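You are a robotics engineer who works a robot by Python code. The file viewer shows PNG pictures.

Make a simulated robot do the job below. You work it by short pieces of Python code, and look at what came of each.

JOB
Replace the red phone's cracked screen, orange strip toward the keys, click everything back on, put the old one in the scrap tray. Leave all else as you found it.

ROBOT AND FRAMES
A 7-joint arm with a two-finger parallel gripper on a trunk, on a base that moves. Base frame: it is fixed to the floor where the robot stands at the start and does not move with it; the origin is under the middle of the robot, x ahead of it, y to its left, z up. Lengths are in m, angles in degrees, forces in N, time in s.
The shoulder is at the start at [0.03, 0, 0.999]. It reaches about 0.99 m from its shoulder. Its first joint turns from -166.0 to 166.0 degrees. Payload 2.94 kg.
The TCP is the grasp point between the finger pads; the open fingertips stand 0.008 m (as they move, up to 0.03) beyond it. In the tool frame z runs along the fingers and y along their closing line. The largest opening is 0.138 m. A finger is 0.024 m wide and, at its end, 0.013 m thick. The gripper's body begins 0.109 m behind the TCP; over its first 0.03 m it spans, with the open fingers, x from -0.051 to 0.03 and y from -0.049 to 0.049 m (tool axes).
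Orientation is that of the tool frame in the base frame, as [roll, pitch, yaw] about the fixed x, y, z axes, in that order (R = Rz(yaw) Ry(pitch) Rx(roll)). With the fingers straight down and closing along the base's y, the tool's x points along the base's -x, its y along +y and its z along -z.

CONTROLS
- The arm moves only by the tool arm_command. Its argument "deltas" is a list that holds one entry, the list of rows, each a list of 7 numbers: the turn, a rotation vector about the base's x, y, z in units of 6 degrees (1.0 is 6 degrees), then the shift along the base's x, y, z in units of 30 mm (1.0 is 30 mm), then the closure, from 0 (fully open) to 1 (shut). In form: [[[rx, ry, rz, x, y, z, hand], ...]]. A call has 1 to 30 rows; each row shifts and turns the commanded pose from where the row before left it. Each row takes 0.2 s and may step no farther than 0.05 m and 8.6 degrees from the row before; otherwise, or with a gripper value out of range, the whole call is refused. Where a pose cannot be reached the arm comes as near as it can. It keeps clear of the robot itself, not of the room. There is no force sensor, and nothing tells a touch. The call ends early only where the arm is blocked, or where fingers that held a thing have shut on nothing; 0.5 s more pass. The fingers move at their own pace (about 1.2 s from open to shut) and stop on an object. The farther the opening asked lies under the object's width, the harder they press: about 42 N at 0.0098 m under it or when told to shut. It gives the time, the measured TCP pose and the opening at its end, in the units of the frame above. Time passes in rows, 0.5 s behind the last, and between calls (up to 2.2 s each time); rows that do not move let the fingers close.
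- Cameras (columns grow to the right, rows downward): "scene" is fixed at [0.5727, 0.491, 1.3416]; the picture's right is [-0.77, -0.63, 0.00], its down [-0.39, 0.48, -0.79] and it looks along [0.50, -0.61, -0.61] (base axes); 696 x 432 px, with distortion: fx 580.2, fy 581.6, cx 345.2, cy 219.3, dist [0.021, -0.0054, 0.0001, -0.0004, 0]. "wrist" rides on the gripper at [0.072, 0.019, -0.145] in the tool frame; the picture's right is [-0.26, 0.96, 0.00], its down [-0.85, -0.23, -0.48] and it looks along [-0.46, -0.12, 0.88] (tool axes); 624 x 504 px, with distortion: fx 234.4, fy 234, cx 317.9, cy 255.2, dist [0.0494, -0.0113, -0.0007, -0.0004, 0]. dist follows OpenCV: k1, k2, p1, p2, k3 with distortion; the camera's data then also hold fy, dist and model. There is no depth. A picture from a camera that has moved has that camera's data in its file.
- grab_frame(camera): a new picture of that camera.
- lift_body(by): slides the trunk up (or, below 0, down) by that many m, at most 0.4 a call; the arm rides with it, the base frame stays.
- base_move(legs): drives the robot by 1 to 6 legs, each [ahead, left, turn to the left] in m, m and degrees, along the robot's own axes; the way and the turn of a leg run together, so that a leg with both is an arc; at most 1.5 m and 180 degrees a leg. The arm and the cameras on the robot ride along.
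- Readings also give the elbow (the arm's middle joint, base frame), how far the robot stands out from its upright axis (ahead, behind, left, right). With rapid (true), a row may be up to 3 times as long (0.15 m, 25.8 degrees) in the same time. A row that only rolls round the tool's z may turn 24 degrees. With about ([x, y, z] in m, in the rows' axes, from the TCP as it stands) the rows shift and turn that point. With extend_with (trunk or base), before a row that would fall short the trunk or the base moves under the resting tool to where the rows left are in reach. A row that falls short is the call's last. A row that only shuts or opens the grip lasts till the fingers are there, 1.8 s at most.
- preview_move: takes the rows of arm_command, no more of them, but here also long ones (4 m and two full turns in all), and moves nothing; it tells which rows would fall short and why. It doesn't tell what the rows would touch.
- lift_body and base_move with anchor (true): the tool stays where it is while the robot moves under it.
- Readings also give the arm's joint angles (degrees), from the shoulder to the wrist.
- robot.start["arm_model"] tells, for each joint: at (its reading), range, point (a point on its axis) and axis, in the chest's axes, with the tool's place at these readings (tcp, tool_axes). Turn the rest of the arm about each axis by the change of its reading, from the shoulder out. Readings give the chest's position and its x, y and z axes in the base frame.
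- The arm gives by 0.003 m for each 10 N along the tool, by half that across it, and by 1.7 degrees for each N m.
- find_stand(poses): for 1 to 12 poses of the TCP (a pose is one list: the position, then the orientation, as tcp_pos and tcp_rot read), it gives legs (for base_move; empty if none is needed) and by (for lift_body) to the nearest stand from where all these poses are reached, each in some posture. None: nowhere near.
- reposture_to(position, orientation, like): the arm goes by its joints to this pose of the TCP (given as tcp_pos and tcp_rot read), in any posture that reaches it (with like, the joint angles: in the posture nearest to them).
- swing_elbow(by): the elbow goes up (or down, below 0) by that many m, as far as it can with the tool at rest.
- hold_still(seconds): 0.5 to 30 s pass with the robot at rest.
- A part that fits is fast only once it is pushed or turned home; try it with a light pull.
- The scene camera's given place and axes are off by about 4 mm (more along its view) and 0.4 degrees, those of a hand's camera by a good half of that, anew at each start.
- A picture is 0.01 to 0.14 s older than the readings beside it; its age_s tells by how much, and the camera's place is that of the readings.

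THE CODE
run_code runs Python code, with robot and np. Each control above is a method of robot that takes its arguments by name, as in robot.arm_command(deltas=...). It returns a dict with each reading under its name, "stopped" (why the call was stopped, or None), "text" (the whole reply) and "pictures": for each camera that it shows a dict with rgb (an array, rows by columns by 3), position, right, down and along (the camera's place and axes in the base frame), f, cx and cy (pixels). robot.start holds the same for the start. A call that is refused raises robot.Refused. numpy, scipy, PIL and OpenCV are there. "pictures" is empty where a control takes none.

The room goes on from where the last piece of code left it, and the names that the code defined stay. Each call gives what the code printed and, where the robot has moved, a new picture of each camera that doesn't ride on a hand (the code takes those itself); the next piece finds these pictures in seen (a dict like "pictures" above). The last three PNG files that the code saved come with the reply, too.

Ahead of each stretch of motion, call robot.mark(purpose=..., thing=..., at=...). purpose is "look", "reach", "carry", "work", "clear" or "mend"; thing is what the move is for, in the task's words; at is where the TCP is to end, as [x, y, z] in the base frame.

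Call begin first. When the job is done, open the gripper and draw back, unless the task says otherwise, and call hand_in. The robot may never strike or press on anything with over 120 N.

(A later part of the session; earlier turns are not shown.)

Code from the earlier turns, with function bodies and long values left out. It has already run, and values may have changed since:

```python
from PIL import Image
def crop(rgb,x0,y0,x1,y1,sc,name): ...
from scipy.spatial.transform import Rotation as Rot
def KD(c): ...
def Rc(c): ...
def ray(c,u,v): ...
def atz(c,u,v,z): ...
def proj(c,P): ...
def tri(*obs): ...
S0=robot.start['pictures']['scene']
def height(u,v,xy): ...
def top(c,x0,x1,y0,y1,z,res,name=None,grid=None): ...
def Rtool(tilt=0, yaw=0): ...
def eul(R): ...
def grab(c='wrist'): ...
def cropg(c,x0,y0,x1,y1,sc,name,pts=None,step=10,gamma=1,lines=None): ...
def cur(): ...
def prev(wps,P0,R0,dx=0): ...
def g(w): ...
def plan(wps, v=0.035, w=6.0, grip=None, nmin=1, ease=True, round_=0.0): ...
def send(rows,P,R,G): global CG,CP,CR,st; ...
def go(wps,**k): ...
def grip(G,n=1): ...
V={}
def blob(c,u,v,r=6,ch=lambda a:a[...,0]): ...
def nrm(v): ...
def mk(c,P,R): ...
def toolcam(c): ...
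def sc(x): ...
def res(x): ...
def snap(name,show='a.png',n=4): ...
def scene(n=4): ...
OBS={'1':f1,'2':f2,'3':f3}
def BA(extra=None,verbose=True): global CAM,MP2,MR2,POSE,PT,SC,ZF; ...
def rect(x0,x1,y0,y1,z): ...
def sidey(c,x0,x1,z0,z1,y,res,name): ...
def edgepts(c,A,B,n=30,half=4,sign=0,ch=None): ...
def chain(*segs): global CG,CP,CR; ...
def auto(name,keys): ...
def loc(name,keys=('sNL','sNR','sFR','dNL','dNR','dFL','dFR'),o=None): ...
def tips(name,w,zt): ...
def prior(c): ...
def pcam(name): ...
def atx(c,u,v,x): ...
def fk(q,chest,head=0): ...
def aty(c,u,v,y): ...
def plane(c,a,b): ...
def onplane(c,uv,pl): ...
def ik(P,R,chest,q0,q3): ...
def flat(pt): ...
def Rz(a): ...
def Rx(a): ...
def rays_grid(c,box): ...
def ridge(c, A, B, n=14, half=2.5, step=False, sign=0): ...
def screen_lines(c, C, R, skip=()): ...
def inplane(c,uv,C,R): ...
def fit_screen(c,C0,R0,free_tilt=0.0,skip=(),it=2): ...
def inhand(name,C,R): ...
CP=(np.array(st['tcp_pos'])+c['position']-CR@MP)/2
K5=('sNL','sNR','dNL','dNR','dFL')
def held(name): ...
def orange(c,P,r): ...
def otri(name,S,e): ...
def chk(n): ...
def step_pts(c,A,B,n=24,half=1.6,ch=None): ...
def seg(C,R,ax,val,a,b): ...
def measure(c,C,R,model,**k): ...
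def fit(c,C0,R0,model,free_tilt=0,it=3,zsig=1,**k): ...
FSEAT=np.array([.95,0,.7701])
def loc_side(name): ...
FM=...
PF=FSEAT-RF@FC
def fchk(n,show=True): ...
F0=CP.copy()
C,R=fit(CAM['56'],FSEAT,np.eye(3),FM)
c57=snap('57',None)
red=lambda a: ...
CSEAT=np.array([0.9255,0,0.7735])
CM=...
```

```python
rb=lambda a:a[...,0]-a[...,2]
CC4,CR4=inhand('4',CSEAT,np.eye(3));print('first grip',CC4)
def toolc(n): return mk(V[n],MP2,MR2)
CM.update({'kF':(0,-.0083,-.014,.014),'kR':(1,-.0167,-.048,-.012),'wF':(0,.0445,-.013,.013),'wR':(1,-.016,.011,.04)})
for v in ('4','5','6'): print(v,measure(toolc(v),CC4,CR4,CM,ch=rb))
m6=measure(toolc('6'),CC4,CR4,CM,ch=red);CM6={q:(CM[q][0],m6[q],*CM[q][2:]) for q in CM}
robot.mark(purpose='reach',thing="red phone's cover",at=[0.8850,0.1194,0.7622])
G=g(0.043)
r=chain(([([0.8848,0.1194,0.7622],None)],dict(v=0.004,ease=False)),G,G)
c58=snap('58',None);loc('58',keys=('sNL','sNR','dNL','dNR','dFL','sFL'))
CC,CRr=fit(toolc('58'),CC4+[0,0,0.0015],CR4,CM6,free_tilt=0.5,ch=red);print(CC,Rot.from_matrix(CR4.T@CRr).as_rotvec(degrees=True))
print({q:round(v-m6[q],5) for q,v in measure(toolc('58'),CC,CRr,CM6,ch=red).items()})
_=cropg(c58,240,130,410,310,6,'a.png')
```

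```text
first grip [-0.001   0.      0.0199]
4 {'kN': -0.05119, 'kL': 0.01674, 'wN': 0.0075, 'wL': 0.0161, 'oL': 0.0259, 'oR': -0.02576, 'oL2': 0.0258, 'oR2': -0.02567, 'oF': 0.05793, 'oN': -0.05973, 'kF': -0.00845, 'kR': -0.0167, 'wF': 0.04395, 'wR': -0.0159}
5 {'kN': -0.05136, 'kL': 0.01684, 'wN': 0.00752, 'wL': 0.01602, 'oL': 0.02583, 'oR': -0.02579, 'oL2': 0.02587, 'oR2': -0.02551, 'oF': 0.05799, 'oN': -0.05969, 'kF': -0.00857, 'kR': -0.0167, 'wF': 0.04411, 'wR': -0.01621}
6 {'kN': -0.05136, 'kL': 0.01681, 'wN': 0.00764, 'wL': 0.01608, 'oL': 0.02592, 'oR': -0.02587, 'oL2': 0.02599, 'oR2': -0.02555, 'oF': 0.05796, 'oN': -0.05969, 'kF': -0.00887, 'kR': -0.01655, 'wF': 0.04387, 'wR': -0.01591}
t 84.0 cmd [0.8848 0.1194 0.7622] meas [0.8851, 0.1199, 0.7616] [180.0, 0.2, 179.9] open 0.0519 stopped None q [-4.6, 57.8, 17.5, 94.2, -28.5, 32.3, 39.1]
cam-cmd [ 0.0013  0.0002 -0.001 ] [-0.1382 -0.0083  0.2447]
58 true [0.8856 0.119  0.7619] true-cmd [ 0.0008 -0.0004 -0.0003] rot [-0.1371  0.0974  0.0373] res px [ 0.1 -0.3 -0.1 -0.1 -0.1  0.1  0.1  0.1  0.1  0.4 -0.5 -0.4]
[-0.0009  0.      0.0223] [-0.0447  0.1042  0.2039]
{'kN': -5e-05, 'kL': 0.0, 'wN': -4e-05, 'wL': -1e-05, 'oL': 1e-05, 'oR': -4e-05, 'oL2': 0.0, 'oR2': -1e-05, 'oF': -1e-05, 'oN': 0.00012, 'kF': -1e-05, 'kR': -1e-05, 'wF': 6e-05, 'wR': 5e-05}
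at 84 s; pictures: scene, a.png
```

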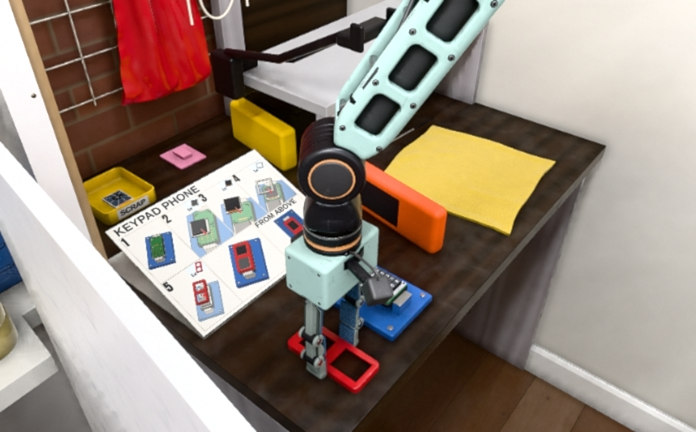

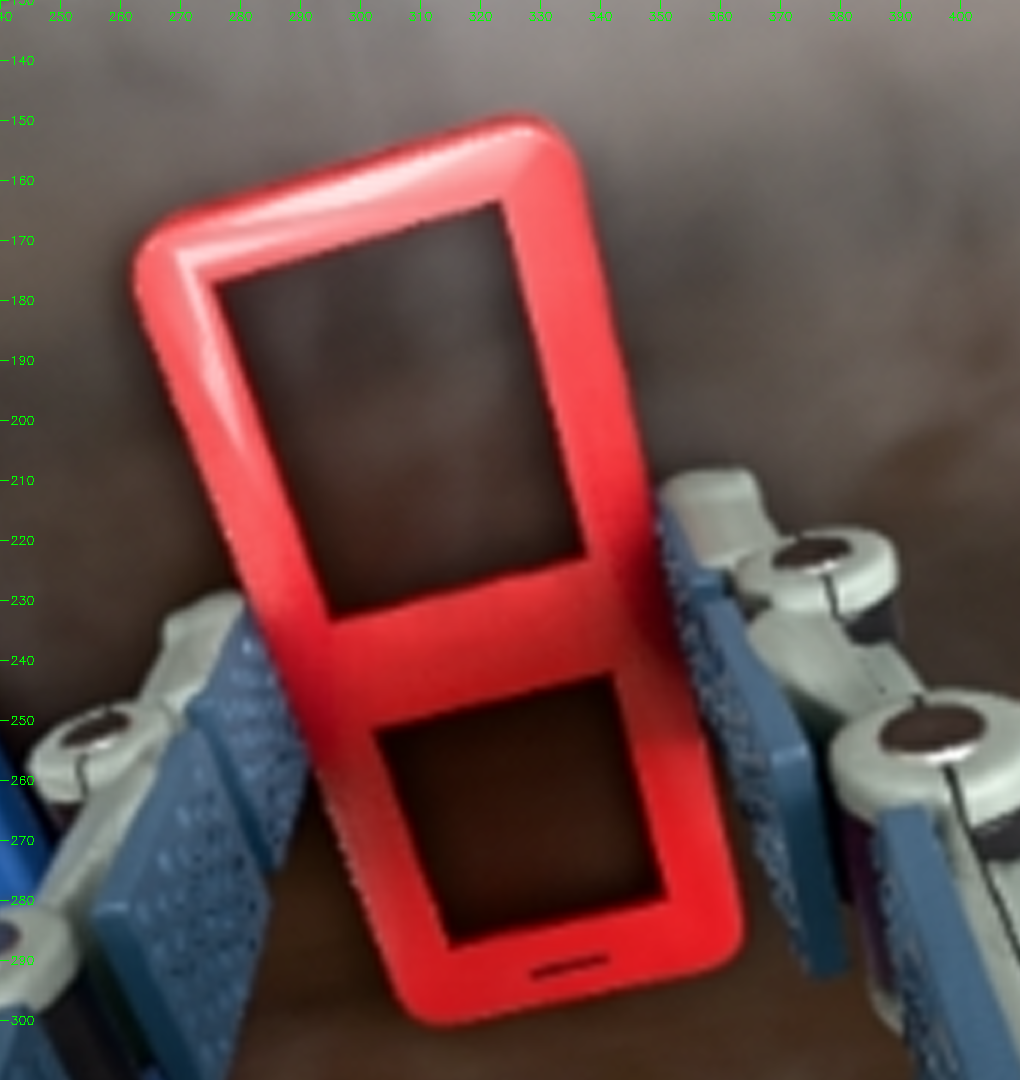

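```python
RC=CRr.T;PC=CSEAT-RC@CC;print(PC,eul(RC))
RCc=Rot.from_rotvec([0.08,-0.04,-0.15],degrees=True).as_matrix()@RC
robot.mark(purpose='carry',thing="red phone's cover",at=PC.tolist())
off=np.array([0.0006,0.0002,0.0008])
r=chain(([(CP+[0,0,0.008],None)],dict(v=0.005,ease=False)),([(np.r_[CP[:2],0.832],None),(np.r_[PC[:2]-off[:2],0.832],RCc),(PC-off+[0,0,0.018],RCc)],dict(v=0.026,round_=0.025)),([(PC-off+[0,0,0.009],RCc)],dict(v=0.005,ease=False)))
def cchk(n,show=True):
    c=snap(n,None);P,Rt=loc(n,keys=('sNL','sNR'));C,R=fit(toolc(n),CC,CRr,CM5,free_tilt=1,ch=rb)
    print('  by hand',P+Rt@CC-CSEAT,np.round(eul(Rt@CRr),2),' by fit',P+Rt@C-CSEAT,np.round(eul(Rt@R),2),'inhand',C)
    if show:
        cropg(c,230,100,410,310,6,'b.png');S=scene();cropg(S,300,225,430,325,10,'c.png');V[n]['S']=S
    return P,Rt,C,R
m5=measure(toolc('4'),CC4,CR4,CM,ch=rb);CM5={q:(CM[q][0],m5[q],*CM[q][2:]) for q in CM}
loc('4',keys=('sNL','sNR'))
_=cchk('59')
```

```text
[ 0.9246 -0.      0.7958] [-179.9887053022523, 0.10312125366961052, 179.844173184969]
t 86.9 cmd [ 0.924  -0.0002  0.804 ] meas [0.9248, -0.0004, 0.8036] [180.0, 0.1, 179.9] open 0.0519 stopped None q [10.6, 54.4, 20.3, 92.2, -27.2, 38.2, 23.8]
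4 true [ 0.9245 -0.      0.7928] true-cmd [-0.0003 -0.0005 -0.0007] rot [-0.0384  0.0708  0.0931] res px [-0. -0.  0.  0.]
cam-cmd [-0.     -0.0005  0.0006] [-0.0873  0.0403  0.287 ]
59 true [ 0.9246 -0.0013  0.8048] true-cmd [ 0.0006 -0.0011  0.0008] rot [-0.0547  0.0288  0.1937] res px [-0.  -0.  -0.   0.1]
  by hand [ 0.     -0.0012  0.009 ] [ 0.03 -0.01  0.04]  by fit [-0.0002 -0.0012  0.0094] [ 0.47 -0.    0.04] inhand [-0.0007  0.0001  0.0219]
at 87 s; pictures: scene, b.png, c.png
```

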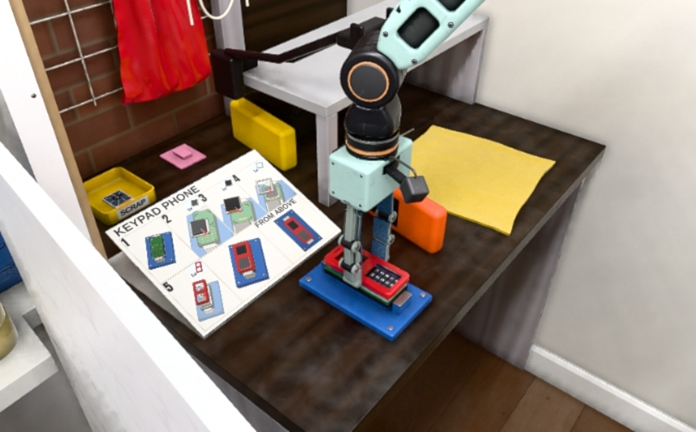

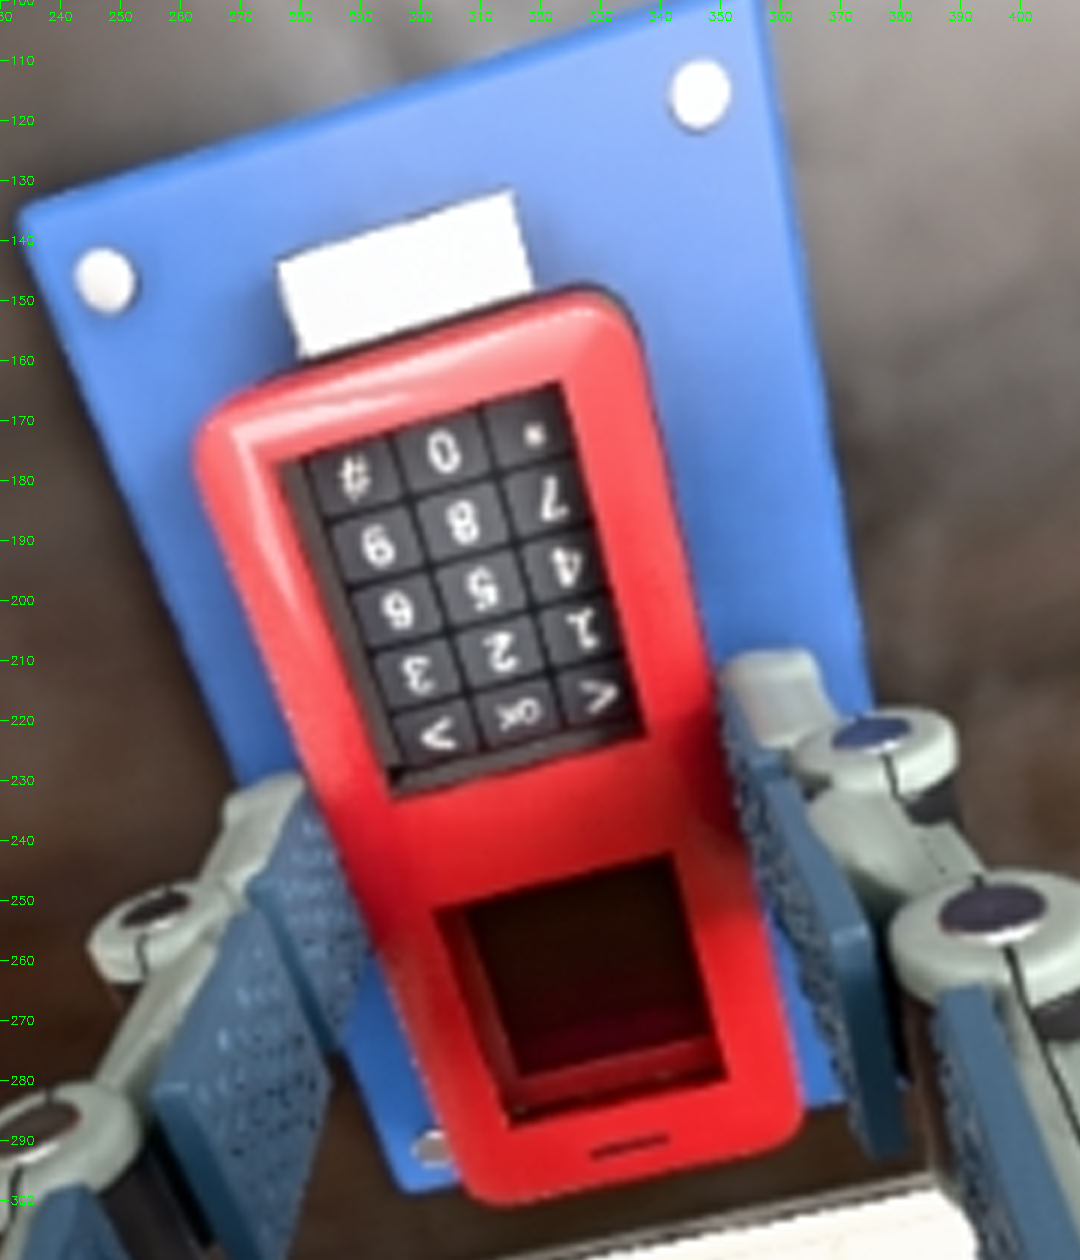

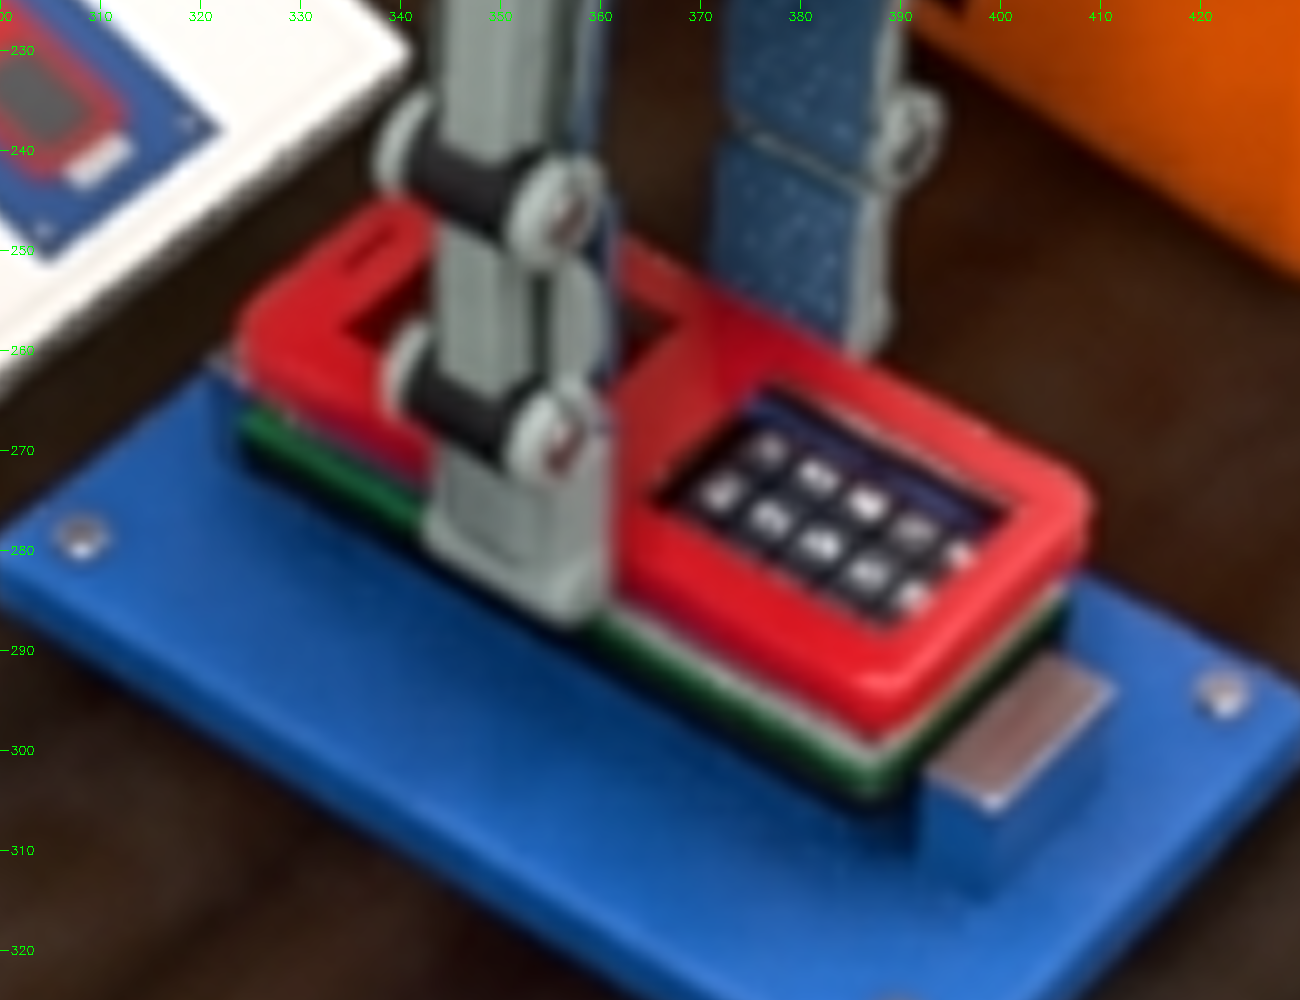

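```python
r=go([(CP+[0,0.0009,-0.001],None),(CP+[0,0.0009,-0.0035],None)],v=0.0015,ease=False)
P,Rt,C,R=cchk('60')
```

```text
t 87.8 cmd [0.924  0.0007 0.8005] meas [0.924, 0.0009, 0.8002] [180.0, 0.1, 179.9] open 0.0519 stopped None q [10.2, 54.8, 20.2, 92.1, -27.2, 37.9, 24.1]
cam-cmd [ 0.0005 -0.0001  0.0002] [0.0112 0.1301 0.254 ]
60 true [0.9245 0.0015 0.8011] true-cmd [0.0005 0.0008 0.0006] rot [-0.0177  0.0586  0.1637] res px [ 0. -0. -0.  0.]
  by hand [-0.0001  0.0015  0.0053] [0.06 0.02 0.01]  by fit [-0.0002  0.0015  0.0054] [ 0.55 -0.22  0.09] inhand [-0.0008  0.      0.0222]
at 88 s; pictures: scene, b.png, c.png
```

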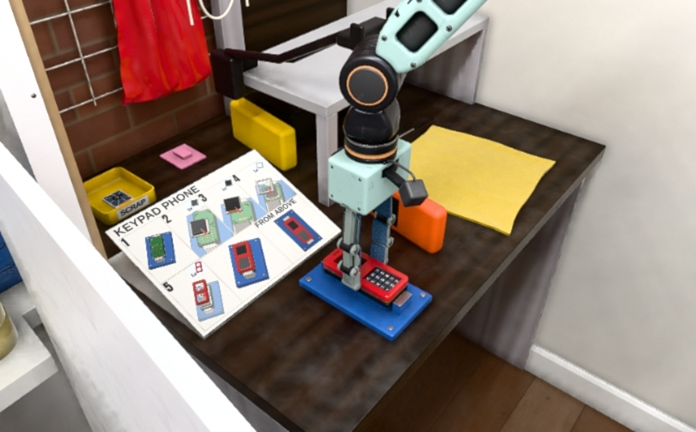

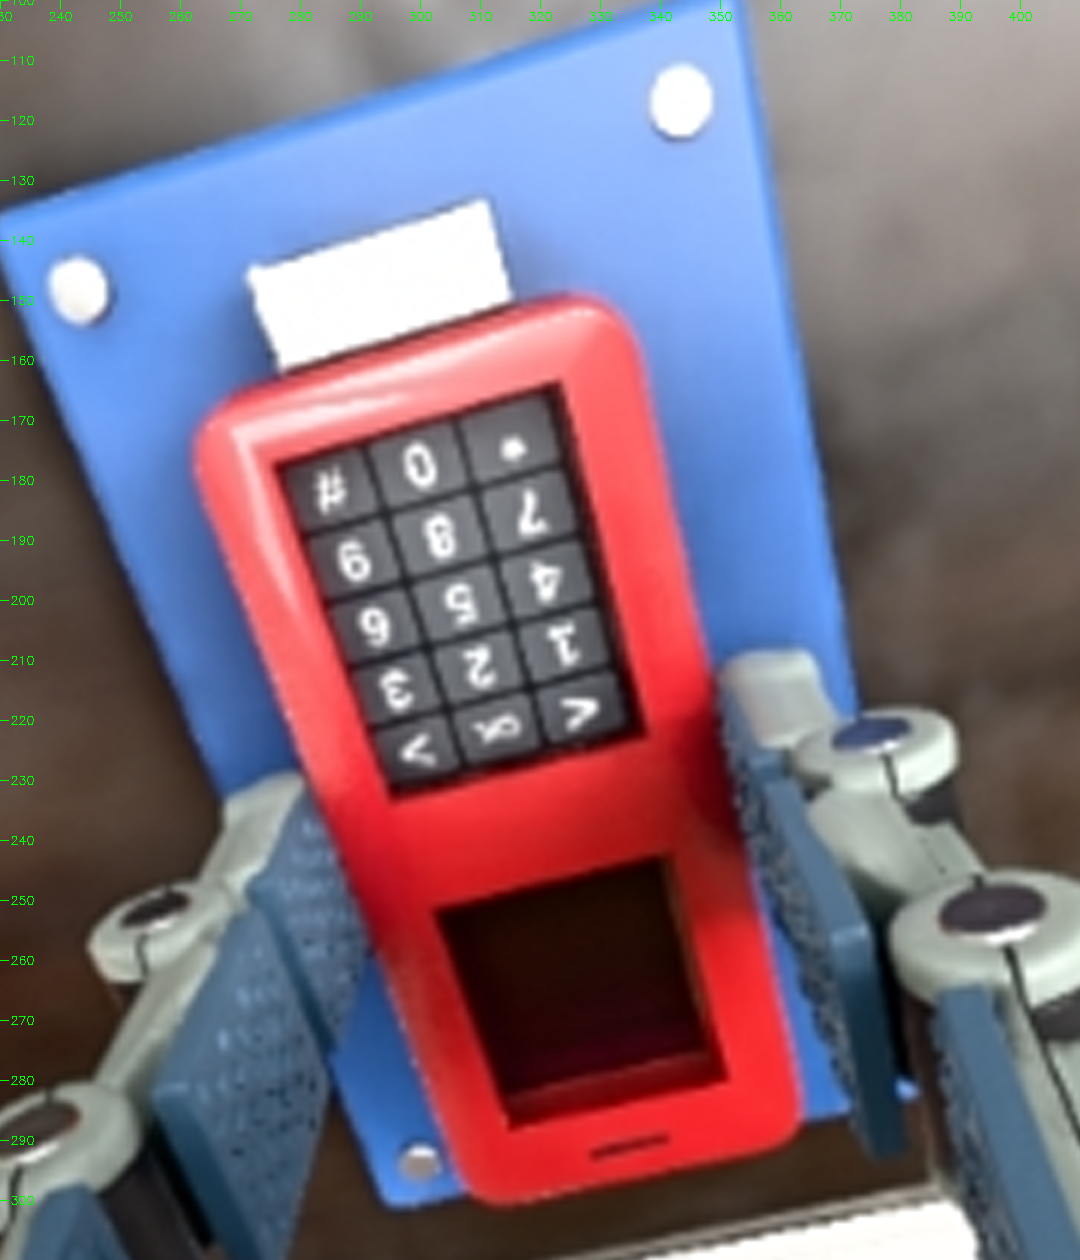

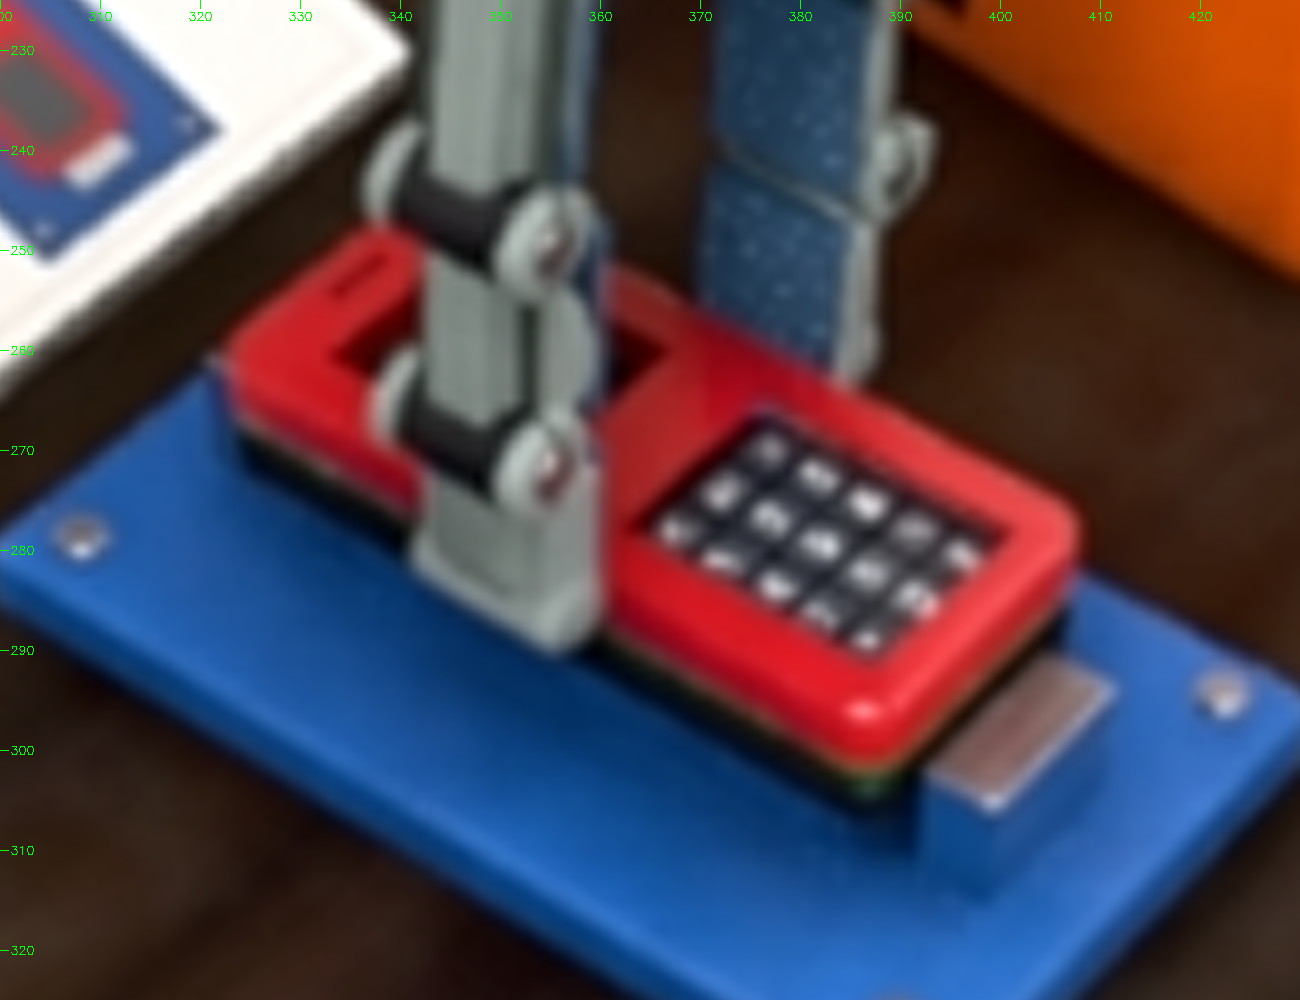

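```python
r=go([(CP+[0.0001,-0.0012,-0.0005],None)],v=0.0007,ease=False)
P,Rt,C,R=cchk('61',False);e=P+Rt@CC-CSEAT
if np.abs(e[:2]).max()<0.0005:
    r=go([(CP+[-e[0]*.5,-e[1]*.5,-0.0035],None)],v=0.0013,ease=False)
    P,Rt,C,R=cchk('62')
```

```text
t 88.6 cmd [ 0.9241 -0.0005  0.8   ] meas [0.9246, -0.0003, 0.8008] [179.9, 0.1, 179.9] open 0.0519 stopped None q [10.4, 54.9, 20.1, 92.1, -27.2, 37.8, 23.9]
cam-cmd [ 0.0007  0.     -0.0004] [0.0206 0.0719 0.3231]
61 true [ 0.9245 -0.0003  0.8   ] true-cmd [0.0004 0.0002 0.    ] rot [0.0177 0.0376 0.1817] res px [-0. -0.  0.  0.]
  by hand [-0.0001 -0.0002  0.0042] [ 0.1  -0.    0.03]  by fit [-0.0001 -0.0002  0.0041] [ 0.61 -0.42  0.13] inhand [-0.0008  0.      0.0224]
t 89.2 cmd [ 0.9242 -0.0004  0.7965] meas [0.9237, -0.0004, 0.7971] [179.9, 0.1, 179.9] open 0.0519 stopped None q [10.3, 55.2, 20.1, 91.9, -27.2, 37.8, 23.9]
cam-cmd [ 0.001  -0.0006  0.0019] [0.0064 0.1415 0.2336]
62 true [ 0.9245 -0.0004  0.7981] true-cmd [ 0.0003 -0.      0.0017] rot [0.0124 0.0637 0.1843] res px [-0.  -0.1  0.   0.1]
  by hand [-0.0001 -0.0004  0.0024] [0.09 0.02 0.03]  by fit [-0.0001 -0.0003  0.0022] [ 0.43 -0.26  0.11] inhand [-0.0008  0.0001  0.0224]
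at 89 s; pictures: scene, b.png, c.png
```

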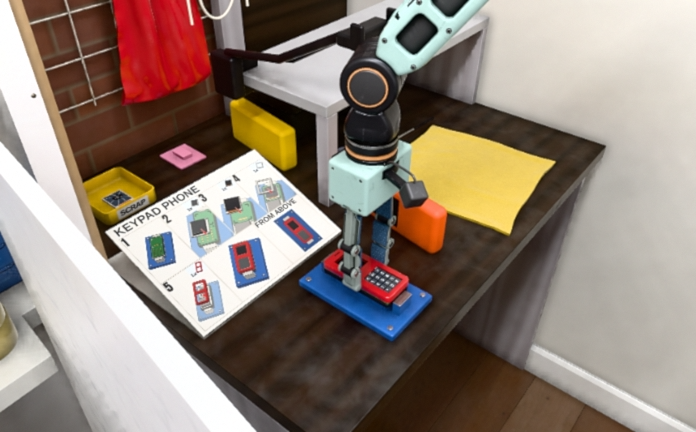

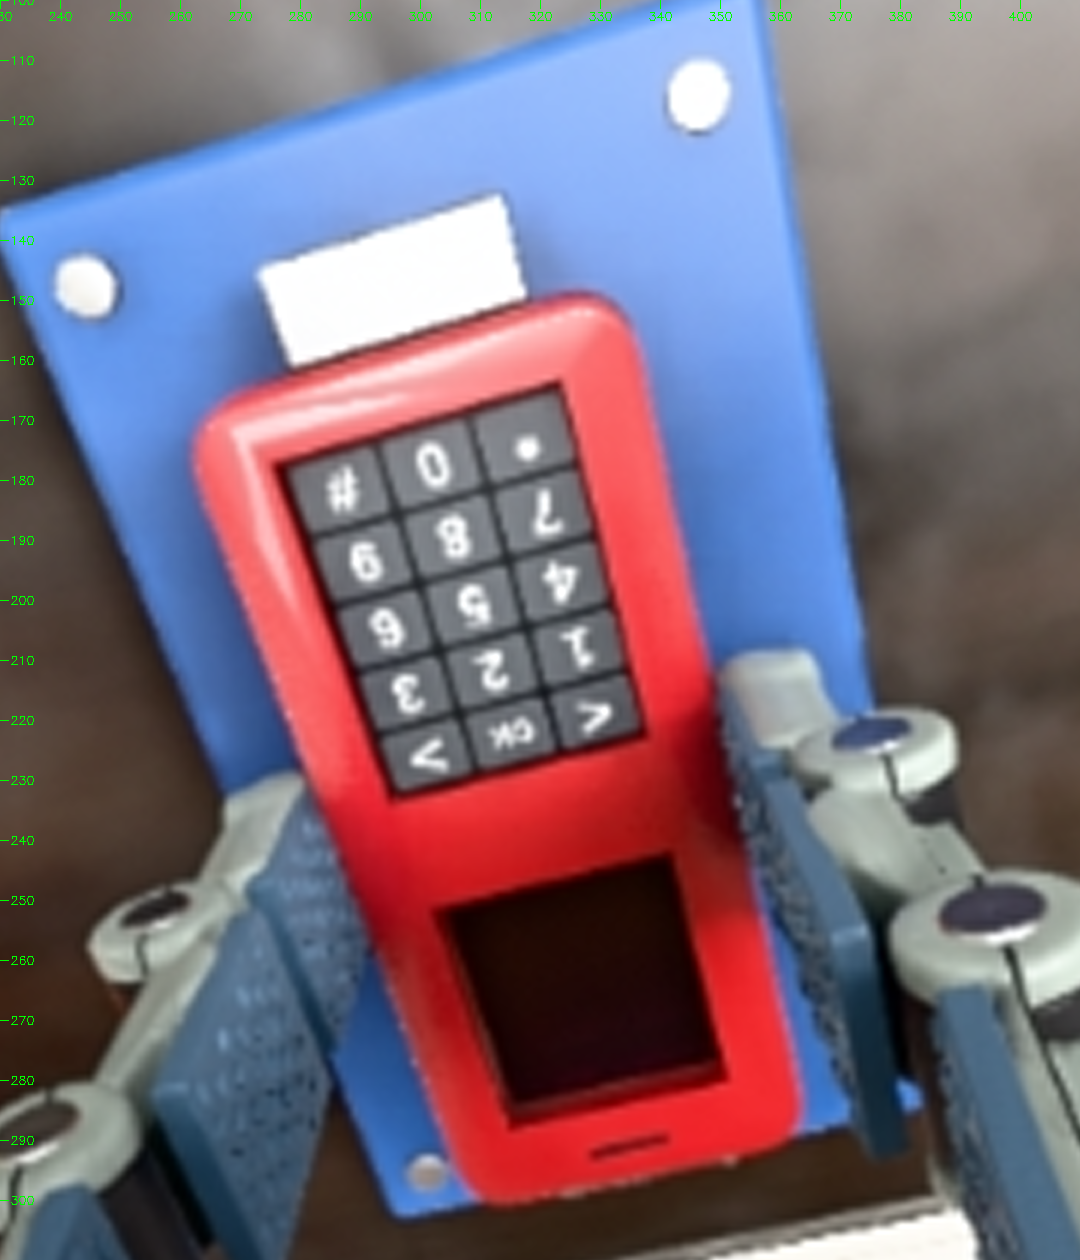

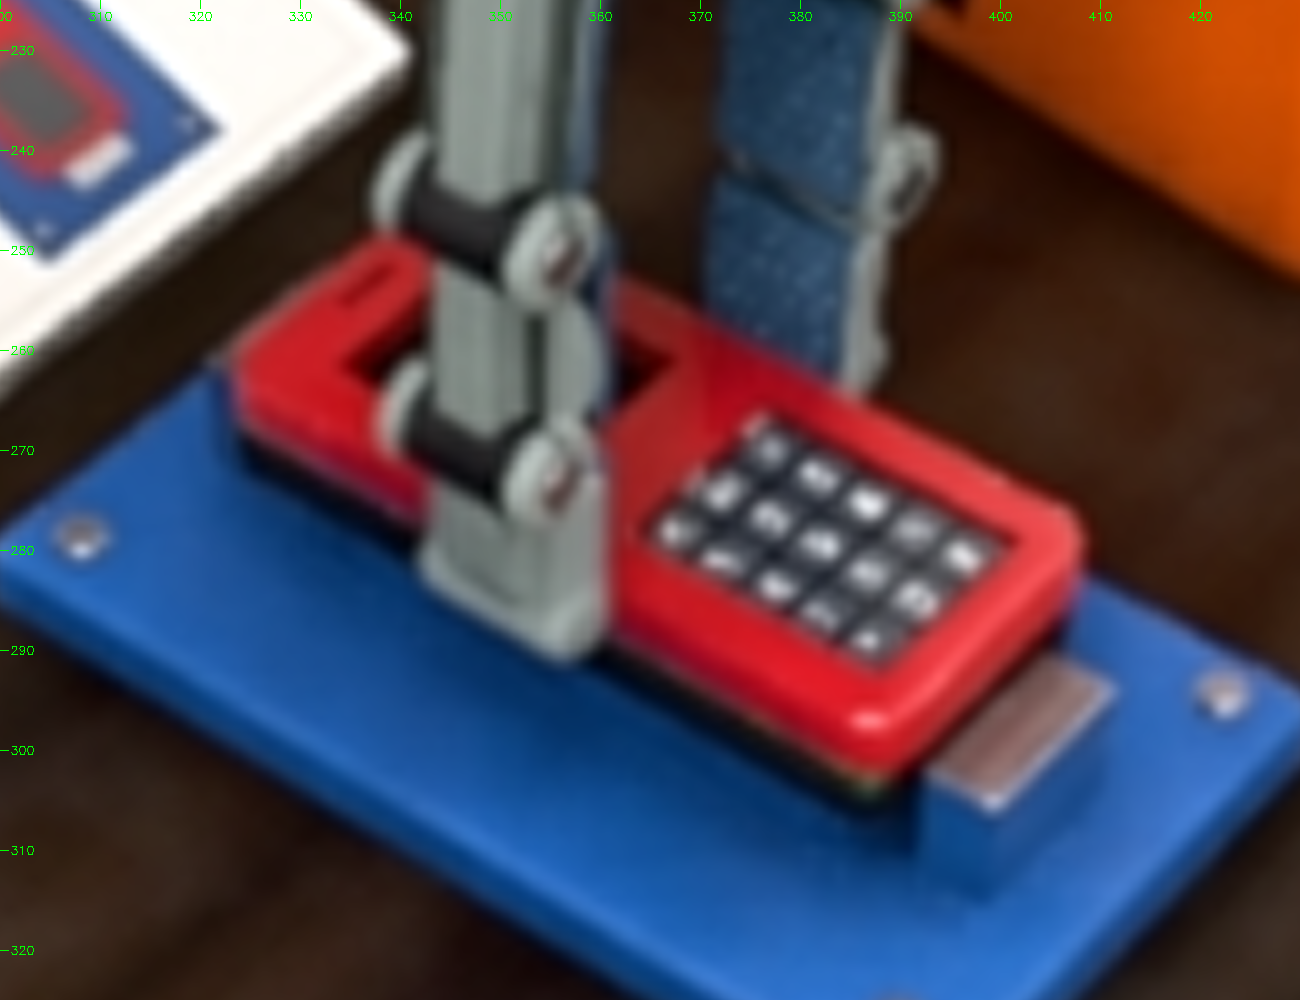

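```python
robot.mark(purpose='work',thing="red phone's cover",at=PC.tolist())
C0=CP+[0,0.0002,0]
r=go([(C0+[0,0,-0.0035],None)],v=0.0013,ease=False)
P,Rt,C,R=cchk('63')
```

```text
t 90.0 cmd [ 0.9242 -0.0002  0.793 ] meas [0.9246, 0.0008, 0.7946] [179.9, 0.1, 179.9] open 0.0519 stopped None q [10.1, 55.5, 19.9, 91.7, -27.3, 37.5, 24.0]
cam-cmd [0.0013 0.0007 0.002 ] [-0.0687  0.1071  0.3238]
63 true [ 0.9247 -0.0001  0.7952] true-cmd [0.0006 0.0001 0.0022] rot [-0.014   0.0531  0.2025] res px [ 0.  -0.  -0.   0.1]
  by hand [ 0.0001 -0.     -0.0006] [0.07 0.01 0.05]  by fit [ 0.0001 -0.     -0.0004] [0.4  0.22 0.12] inhand [-0.0008  0.      0.0221]
at 90 s; pictures: scene, b.png, c.png
```

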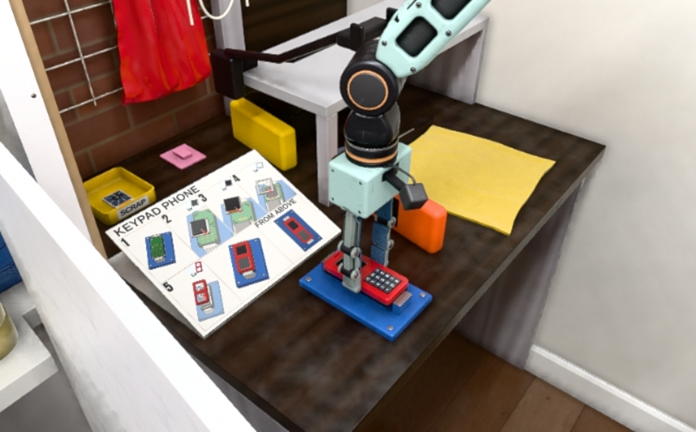

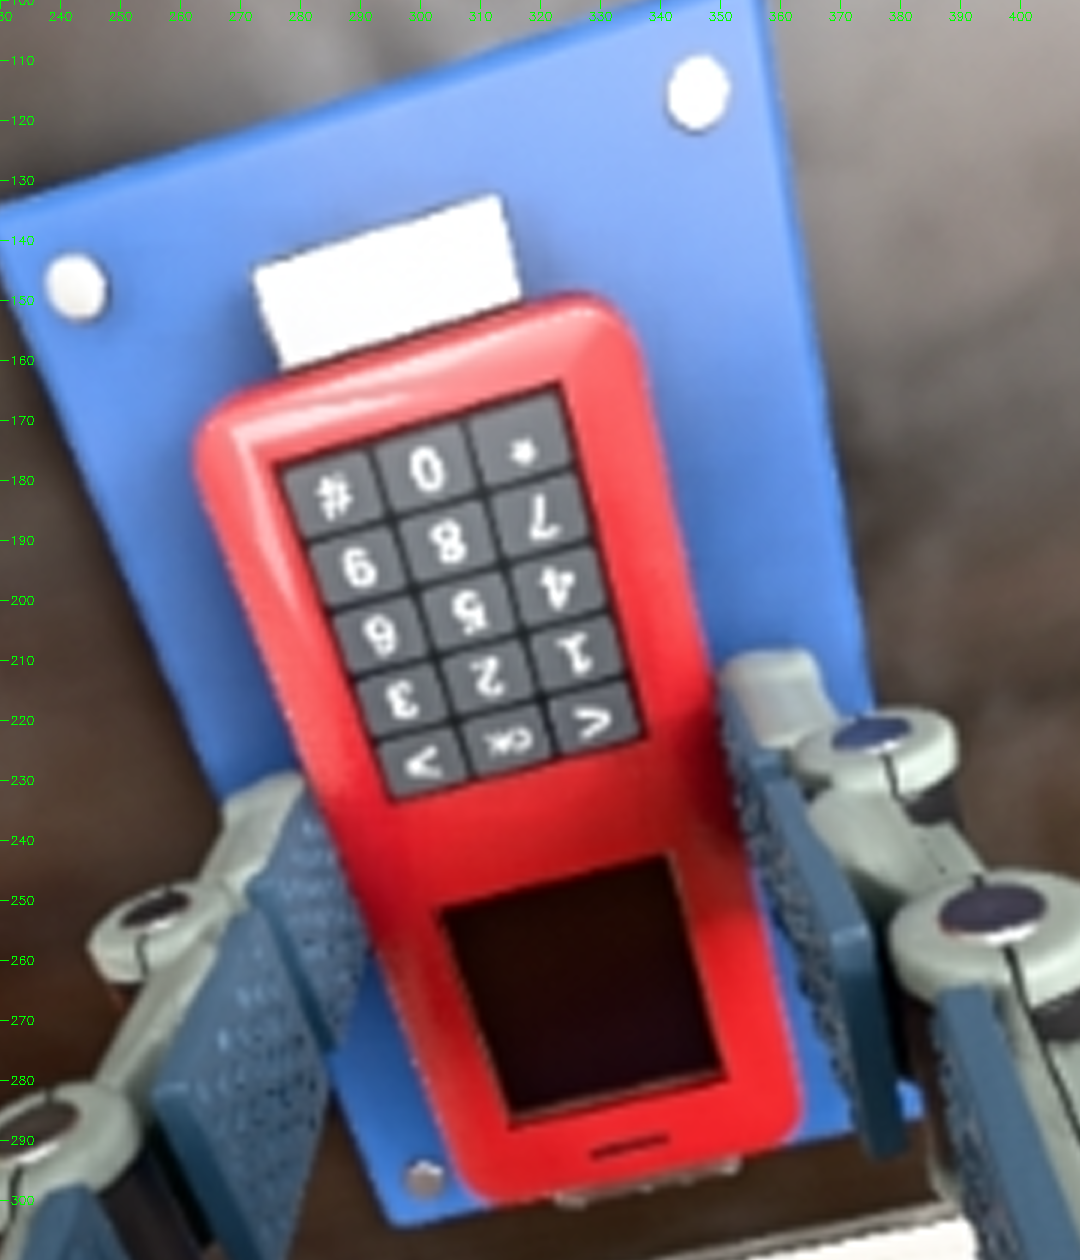

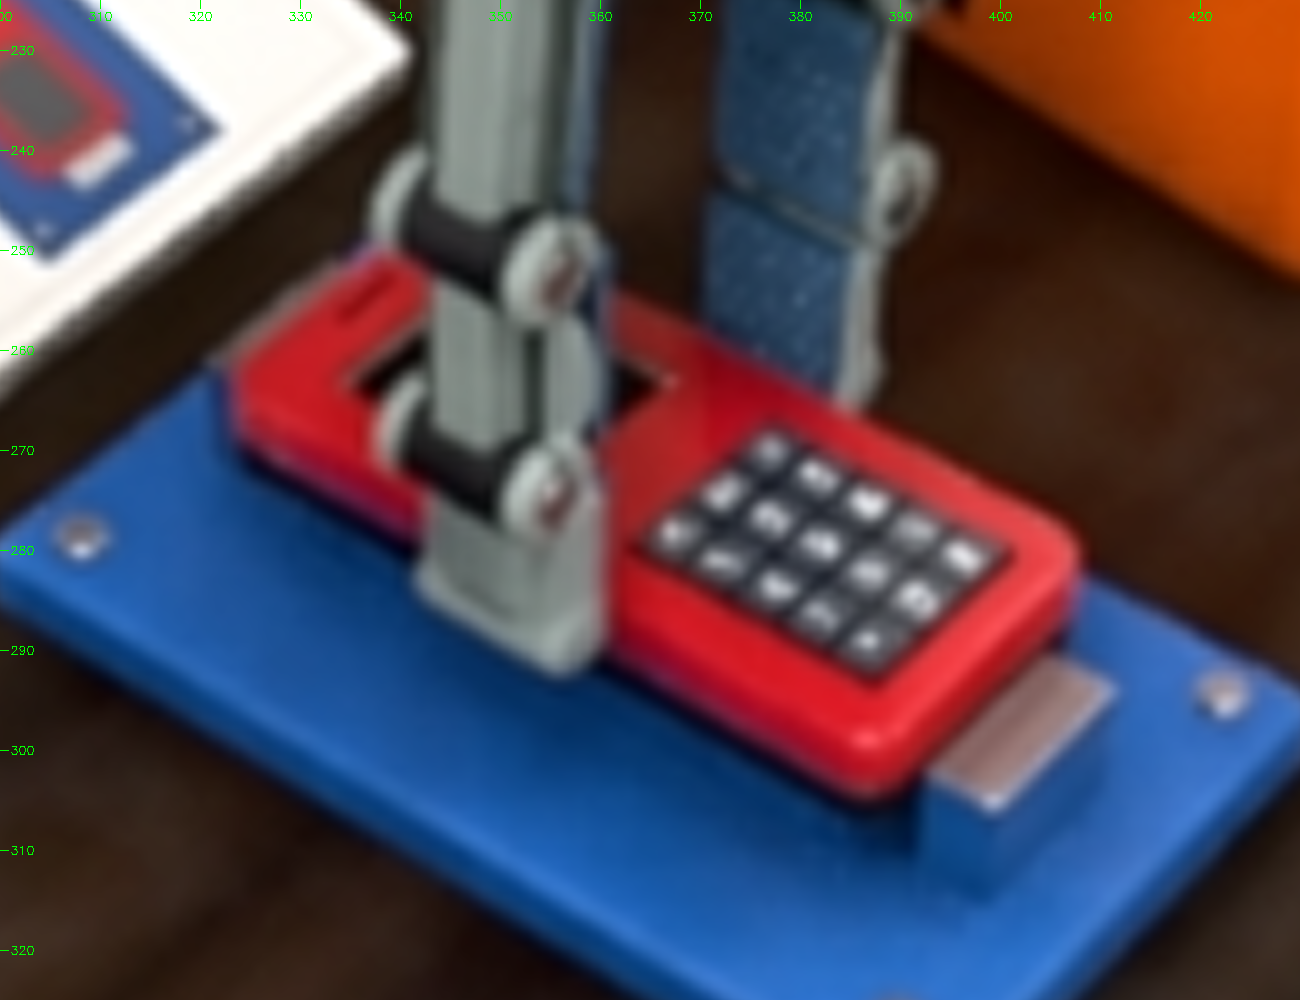

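```python
r=go([(np.r_[C0[:2],0.7892],None)],v=0.0015,ease=False);_=cchk('64',False)
r=go([(np.r_[C0[:2],0.7968],None)],v=0.002,ease=False);_=cchk('65',False)
```

```text
t 90.8 cmd [ 0.9242 -0.0002  0.7892] meas [0.9246, 0.0008, 0.7946] [179.9, 0.2, 179.9] open 0.0519 stopped None q [10.1, 55.6, 19.8, 91.7, -27.3, 37.5, 24.0]
cam-cmd [0.0012 0.0007 0.0057] [-0.0817  0.0492  0.3176]
64 true [ 0.9247 -0.0001  0.7952] true-cmd [0.0005 0.0001 0.006 ] rot [-0.0189  0.0025  0.2008] res px [ 0.  -0.  -0.   0.1]
  by hand [ 0.0001 -0.     -0.0006] [ 0.06 -0.04  0.05]  by fit [ 0.     -0.     -0.0004] [0.45 0.17 0.13] inhand [-0.0008  0.      0.0221]
t 91.8 cmd [ 0.9242 -0.0002  0.7968] meas [0.9246, 0.0008, 0.7946] [180.0, 0.1, 179.9] open 0.0519 stopped None q [10.1, 55.3, 19.8, 92.0, -27.2, 37.4, 24.0]
cam-cmd [ 0.0013  0.0008 -0.0018] [-0.0963  0.1072  0.3226]
65 true [ 0.9247 -0.      0.7954] true-cmd [ 0.0006  0.0002 -0.0014] rot [-0.0551  0.0485  0.2042] res px [-0. -0.  0.  0.]
  by hand [ 0.0001  0.     -0.0004] [0.02 0.01 0.05]  by fit [ 0.      0.     -0.0002] [0.45 0.17 0.12] inhand [-0.0008  0.      0.0221]
at 92 s; pictures: scene
```

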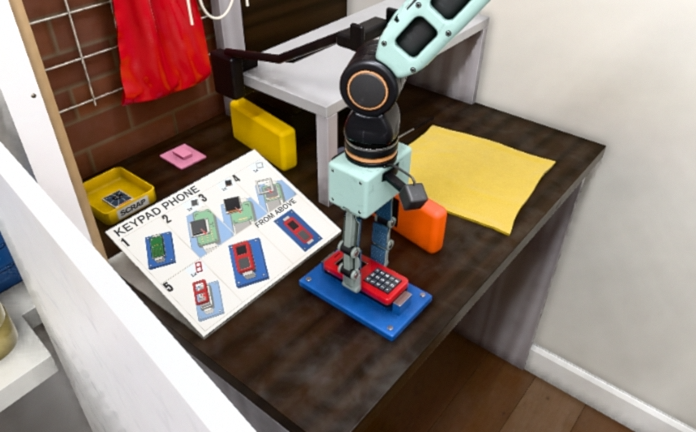

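```python
r=go([(np.r_[C0[:2],0.7973],None)],v=0.002,ease=False);P,Rt,C,R=cchk('66',False)
if P[2]<0.7958:
    robot.mark(purpose='clear',thing="red phone's cover",at=[0.87,0.02,0.92])
    r=chain(([(np.r_[C0[:2],0.7952],None)],dict(v=0.003,ease=False)),g(0.07))
    c67=snap('67',None);loc('67',keys=('sNL','sNR'));C,R=fit(CAM['67'],CSEAT,np.eye(3),CM5,free_tilt=1,ch=rb);print('cover',C-CSEAT,eul(R))
    loc('3',keys=('sNL','sNR'));C,R=fit(CAM['3'],CSEAT,np.eye(3),CM5,free_tilt=1,ch=rb);print('cover at first',C-CSEAT,eul(R))
    r=go([(np.r_[C0[:2],0.85],None),([0.87,0.02,0.92],None)],v=0.03,round_=0.03,grip=0.0)
    c68=snap('68','a.png')
    S68=scene()
    Image.fromarray(np.vstack([cropg(S0,60,90,460,350,2.6,None,step=50),cropg(S68,60,90,460,350,2.6,None,step=50)])).save('b.png')
    Image.fromarray(np.hstack([top(CAM[v],0.855,0.995,-0.035,0.035,0.7735,0.00016,None,0.01) for v in ('3','67')])).save('c.png')
```

```text
t 92.3 cmd [ 0.9242 -0.0002  0.7973] meas [0.9246, 0.0008, 0.7946] [180.0, 0.1, 179.9] open 0.0519 stopped None q [10.1, 55.3, 19.8, 92.0, -27.2, 37.4, 24.0]
cam-cmd [ 0.0014  0.0008 -0.0023] [-0.0999  0.1206  0.322 ]
66 true [ 0.9247 -0.      0.7953] true-cmd [ 0.0006  0.0002 -0.002 ] rot [-0.0561  0.0521  0.2047] res px [-0. -0.  0.  0.]
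  by hand [ 0.0001  0.     -0.0004] [0.02 0.01 0.05]  by fit [ 0.     -0.     -0.0002] [0.37 0.2  0.12] inhand [-0.0008  0.      0.022 ]
t 93.0 cmd [ 0.9242 -0.0002  0.7952] meas [0.9256, -0.0016, 0.7944] [180.0, 0.2, 179.9] open 0.0704 stopped None q [10.1, 55.4, 19.8, 91.7, -27.2, 37.5, 23.8]
cam-cmd [ 0.0014 -0.0011  0.0012] [-0.0184  0.0702  0.3086]
67 true [ 0.9256 -0.0008  0.7956] true-cmd [ 0.0015 -0.0006  0.0004] rot [-0.0295  0.0037  0.1718] res px [ 0.  0. -0.  0.]
cover [ 0.     -0.     -0.0004] [0.3085473192576883, 0.1528265382476551, 0.08849065357128862]
3 true [0.925  0.0001 0.7999] true-cmd [ 0.0005 -0.0004  0.0004] rot [0.0571 0.0684 0.1054] res px [-0. -0. -0.  0.]
cover at first [-0.      0.     -0.0002] [0.23314952961093882, 0.11464936764675751, 0.0009013119389321204]
t 94.7 cmd [0.87 0.02 0.92] meas [0.8703, 0.0213, 0.9203] [180.0, 0.2, 179.9] open 0.1379 stopped None q [13.4, 35.8, 26.3, 105.2, -22.1, 43.8, 25.0]
cam-cmd [-0.0007  0.0019  0.0007] [-0.0901 -0.0084  0.2689]
at 95 s; pictures: scene, a.png, b.png, c.png
```

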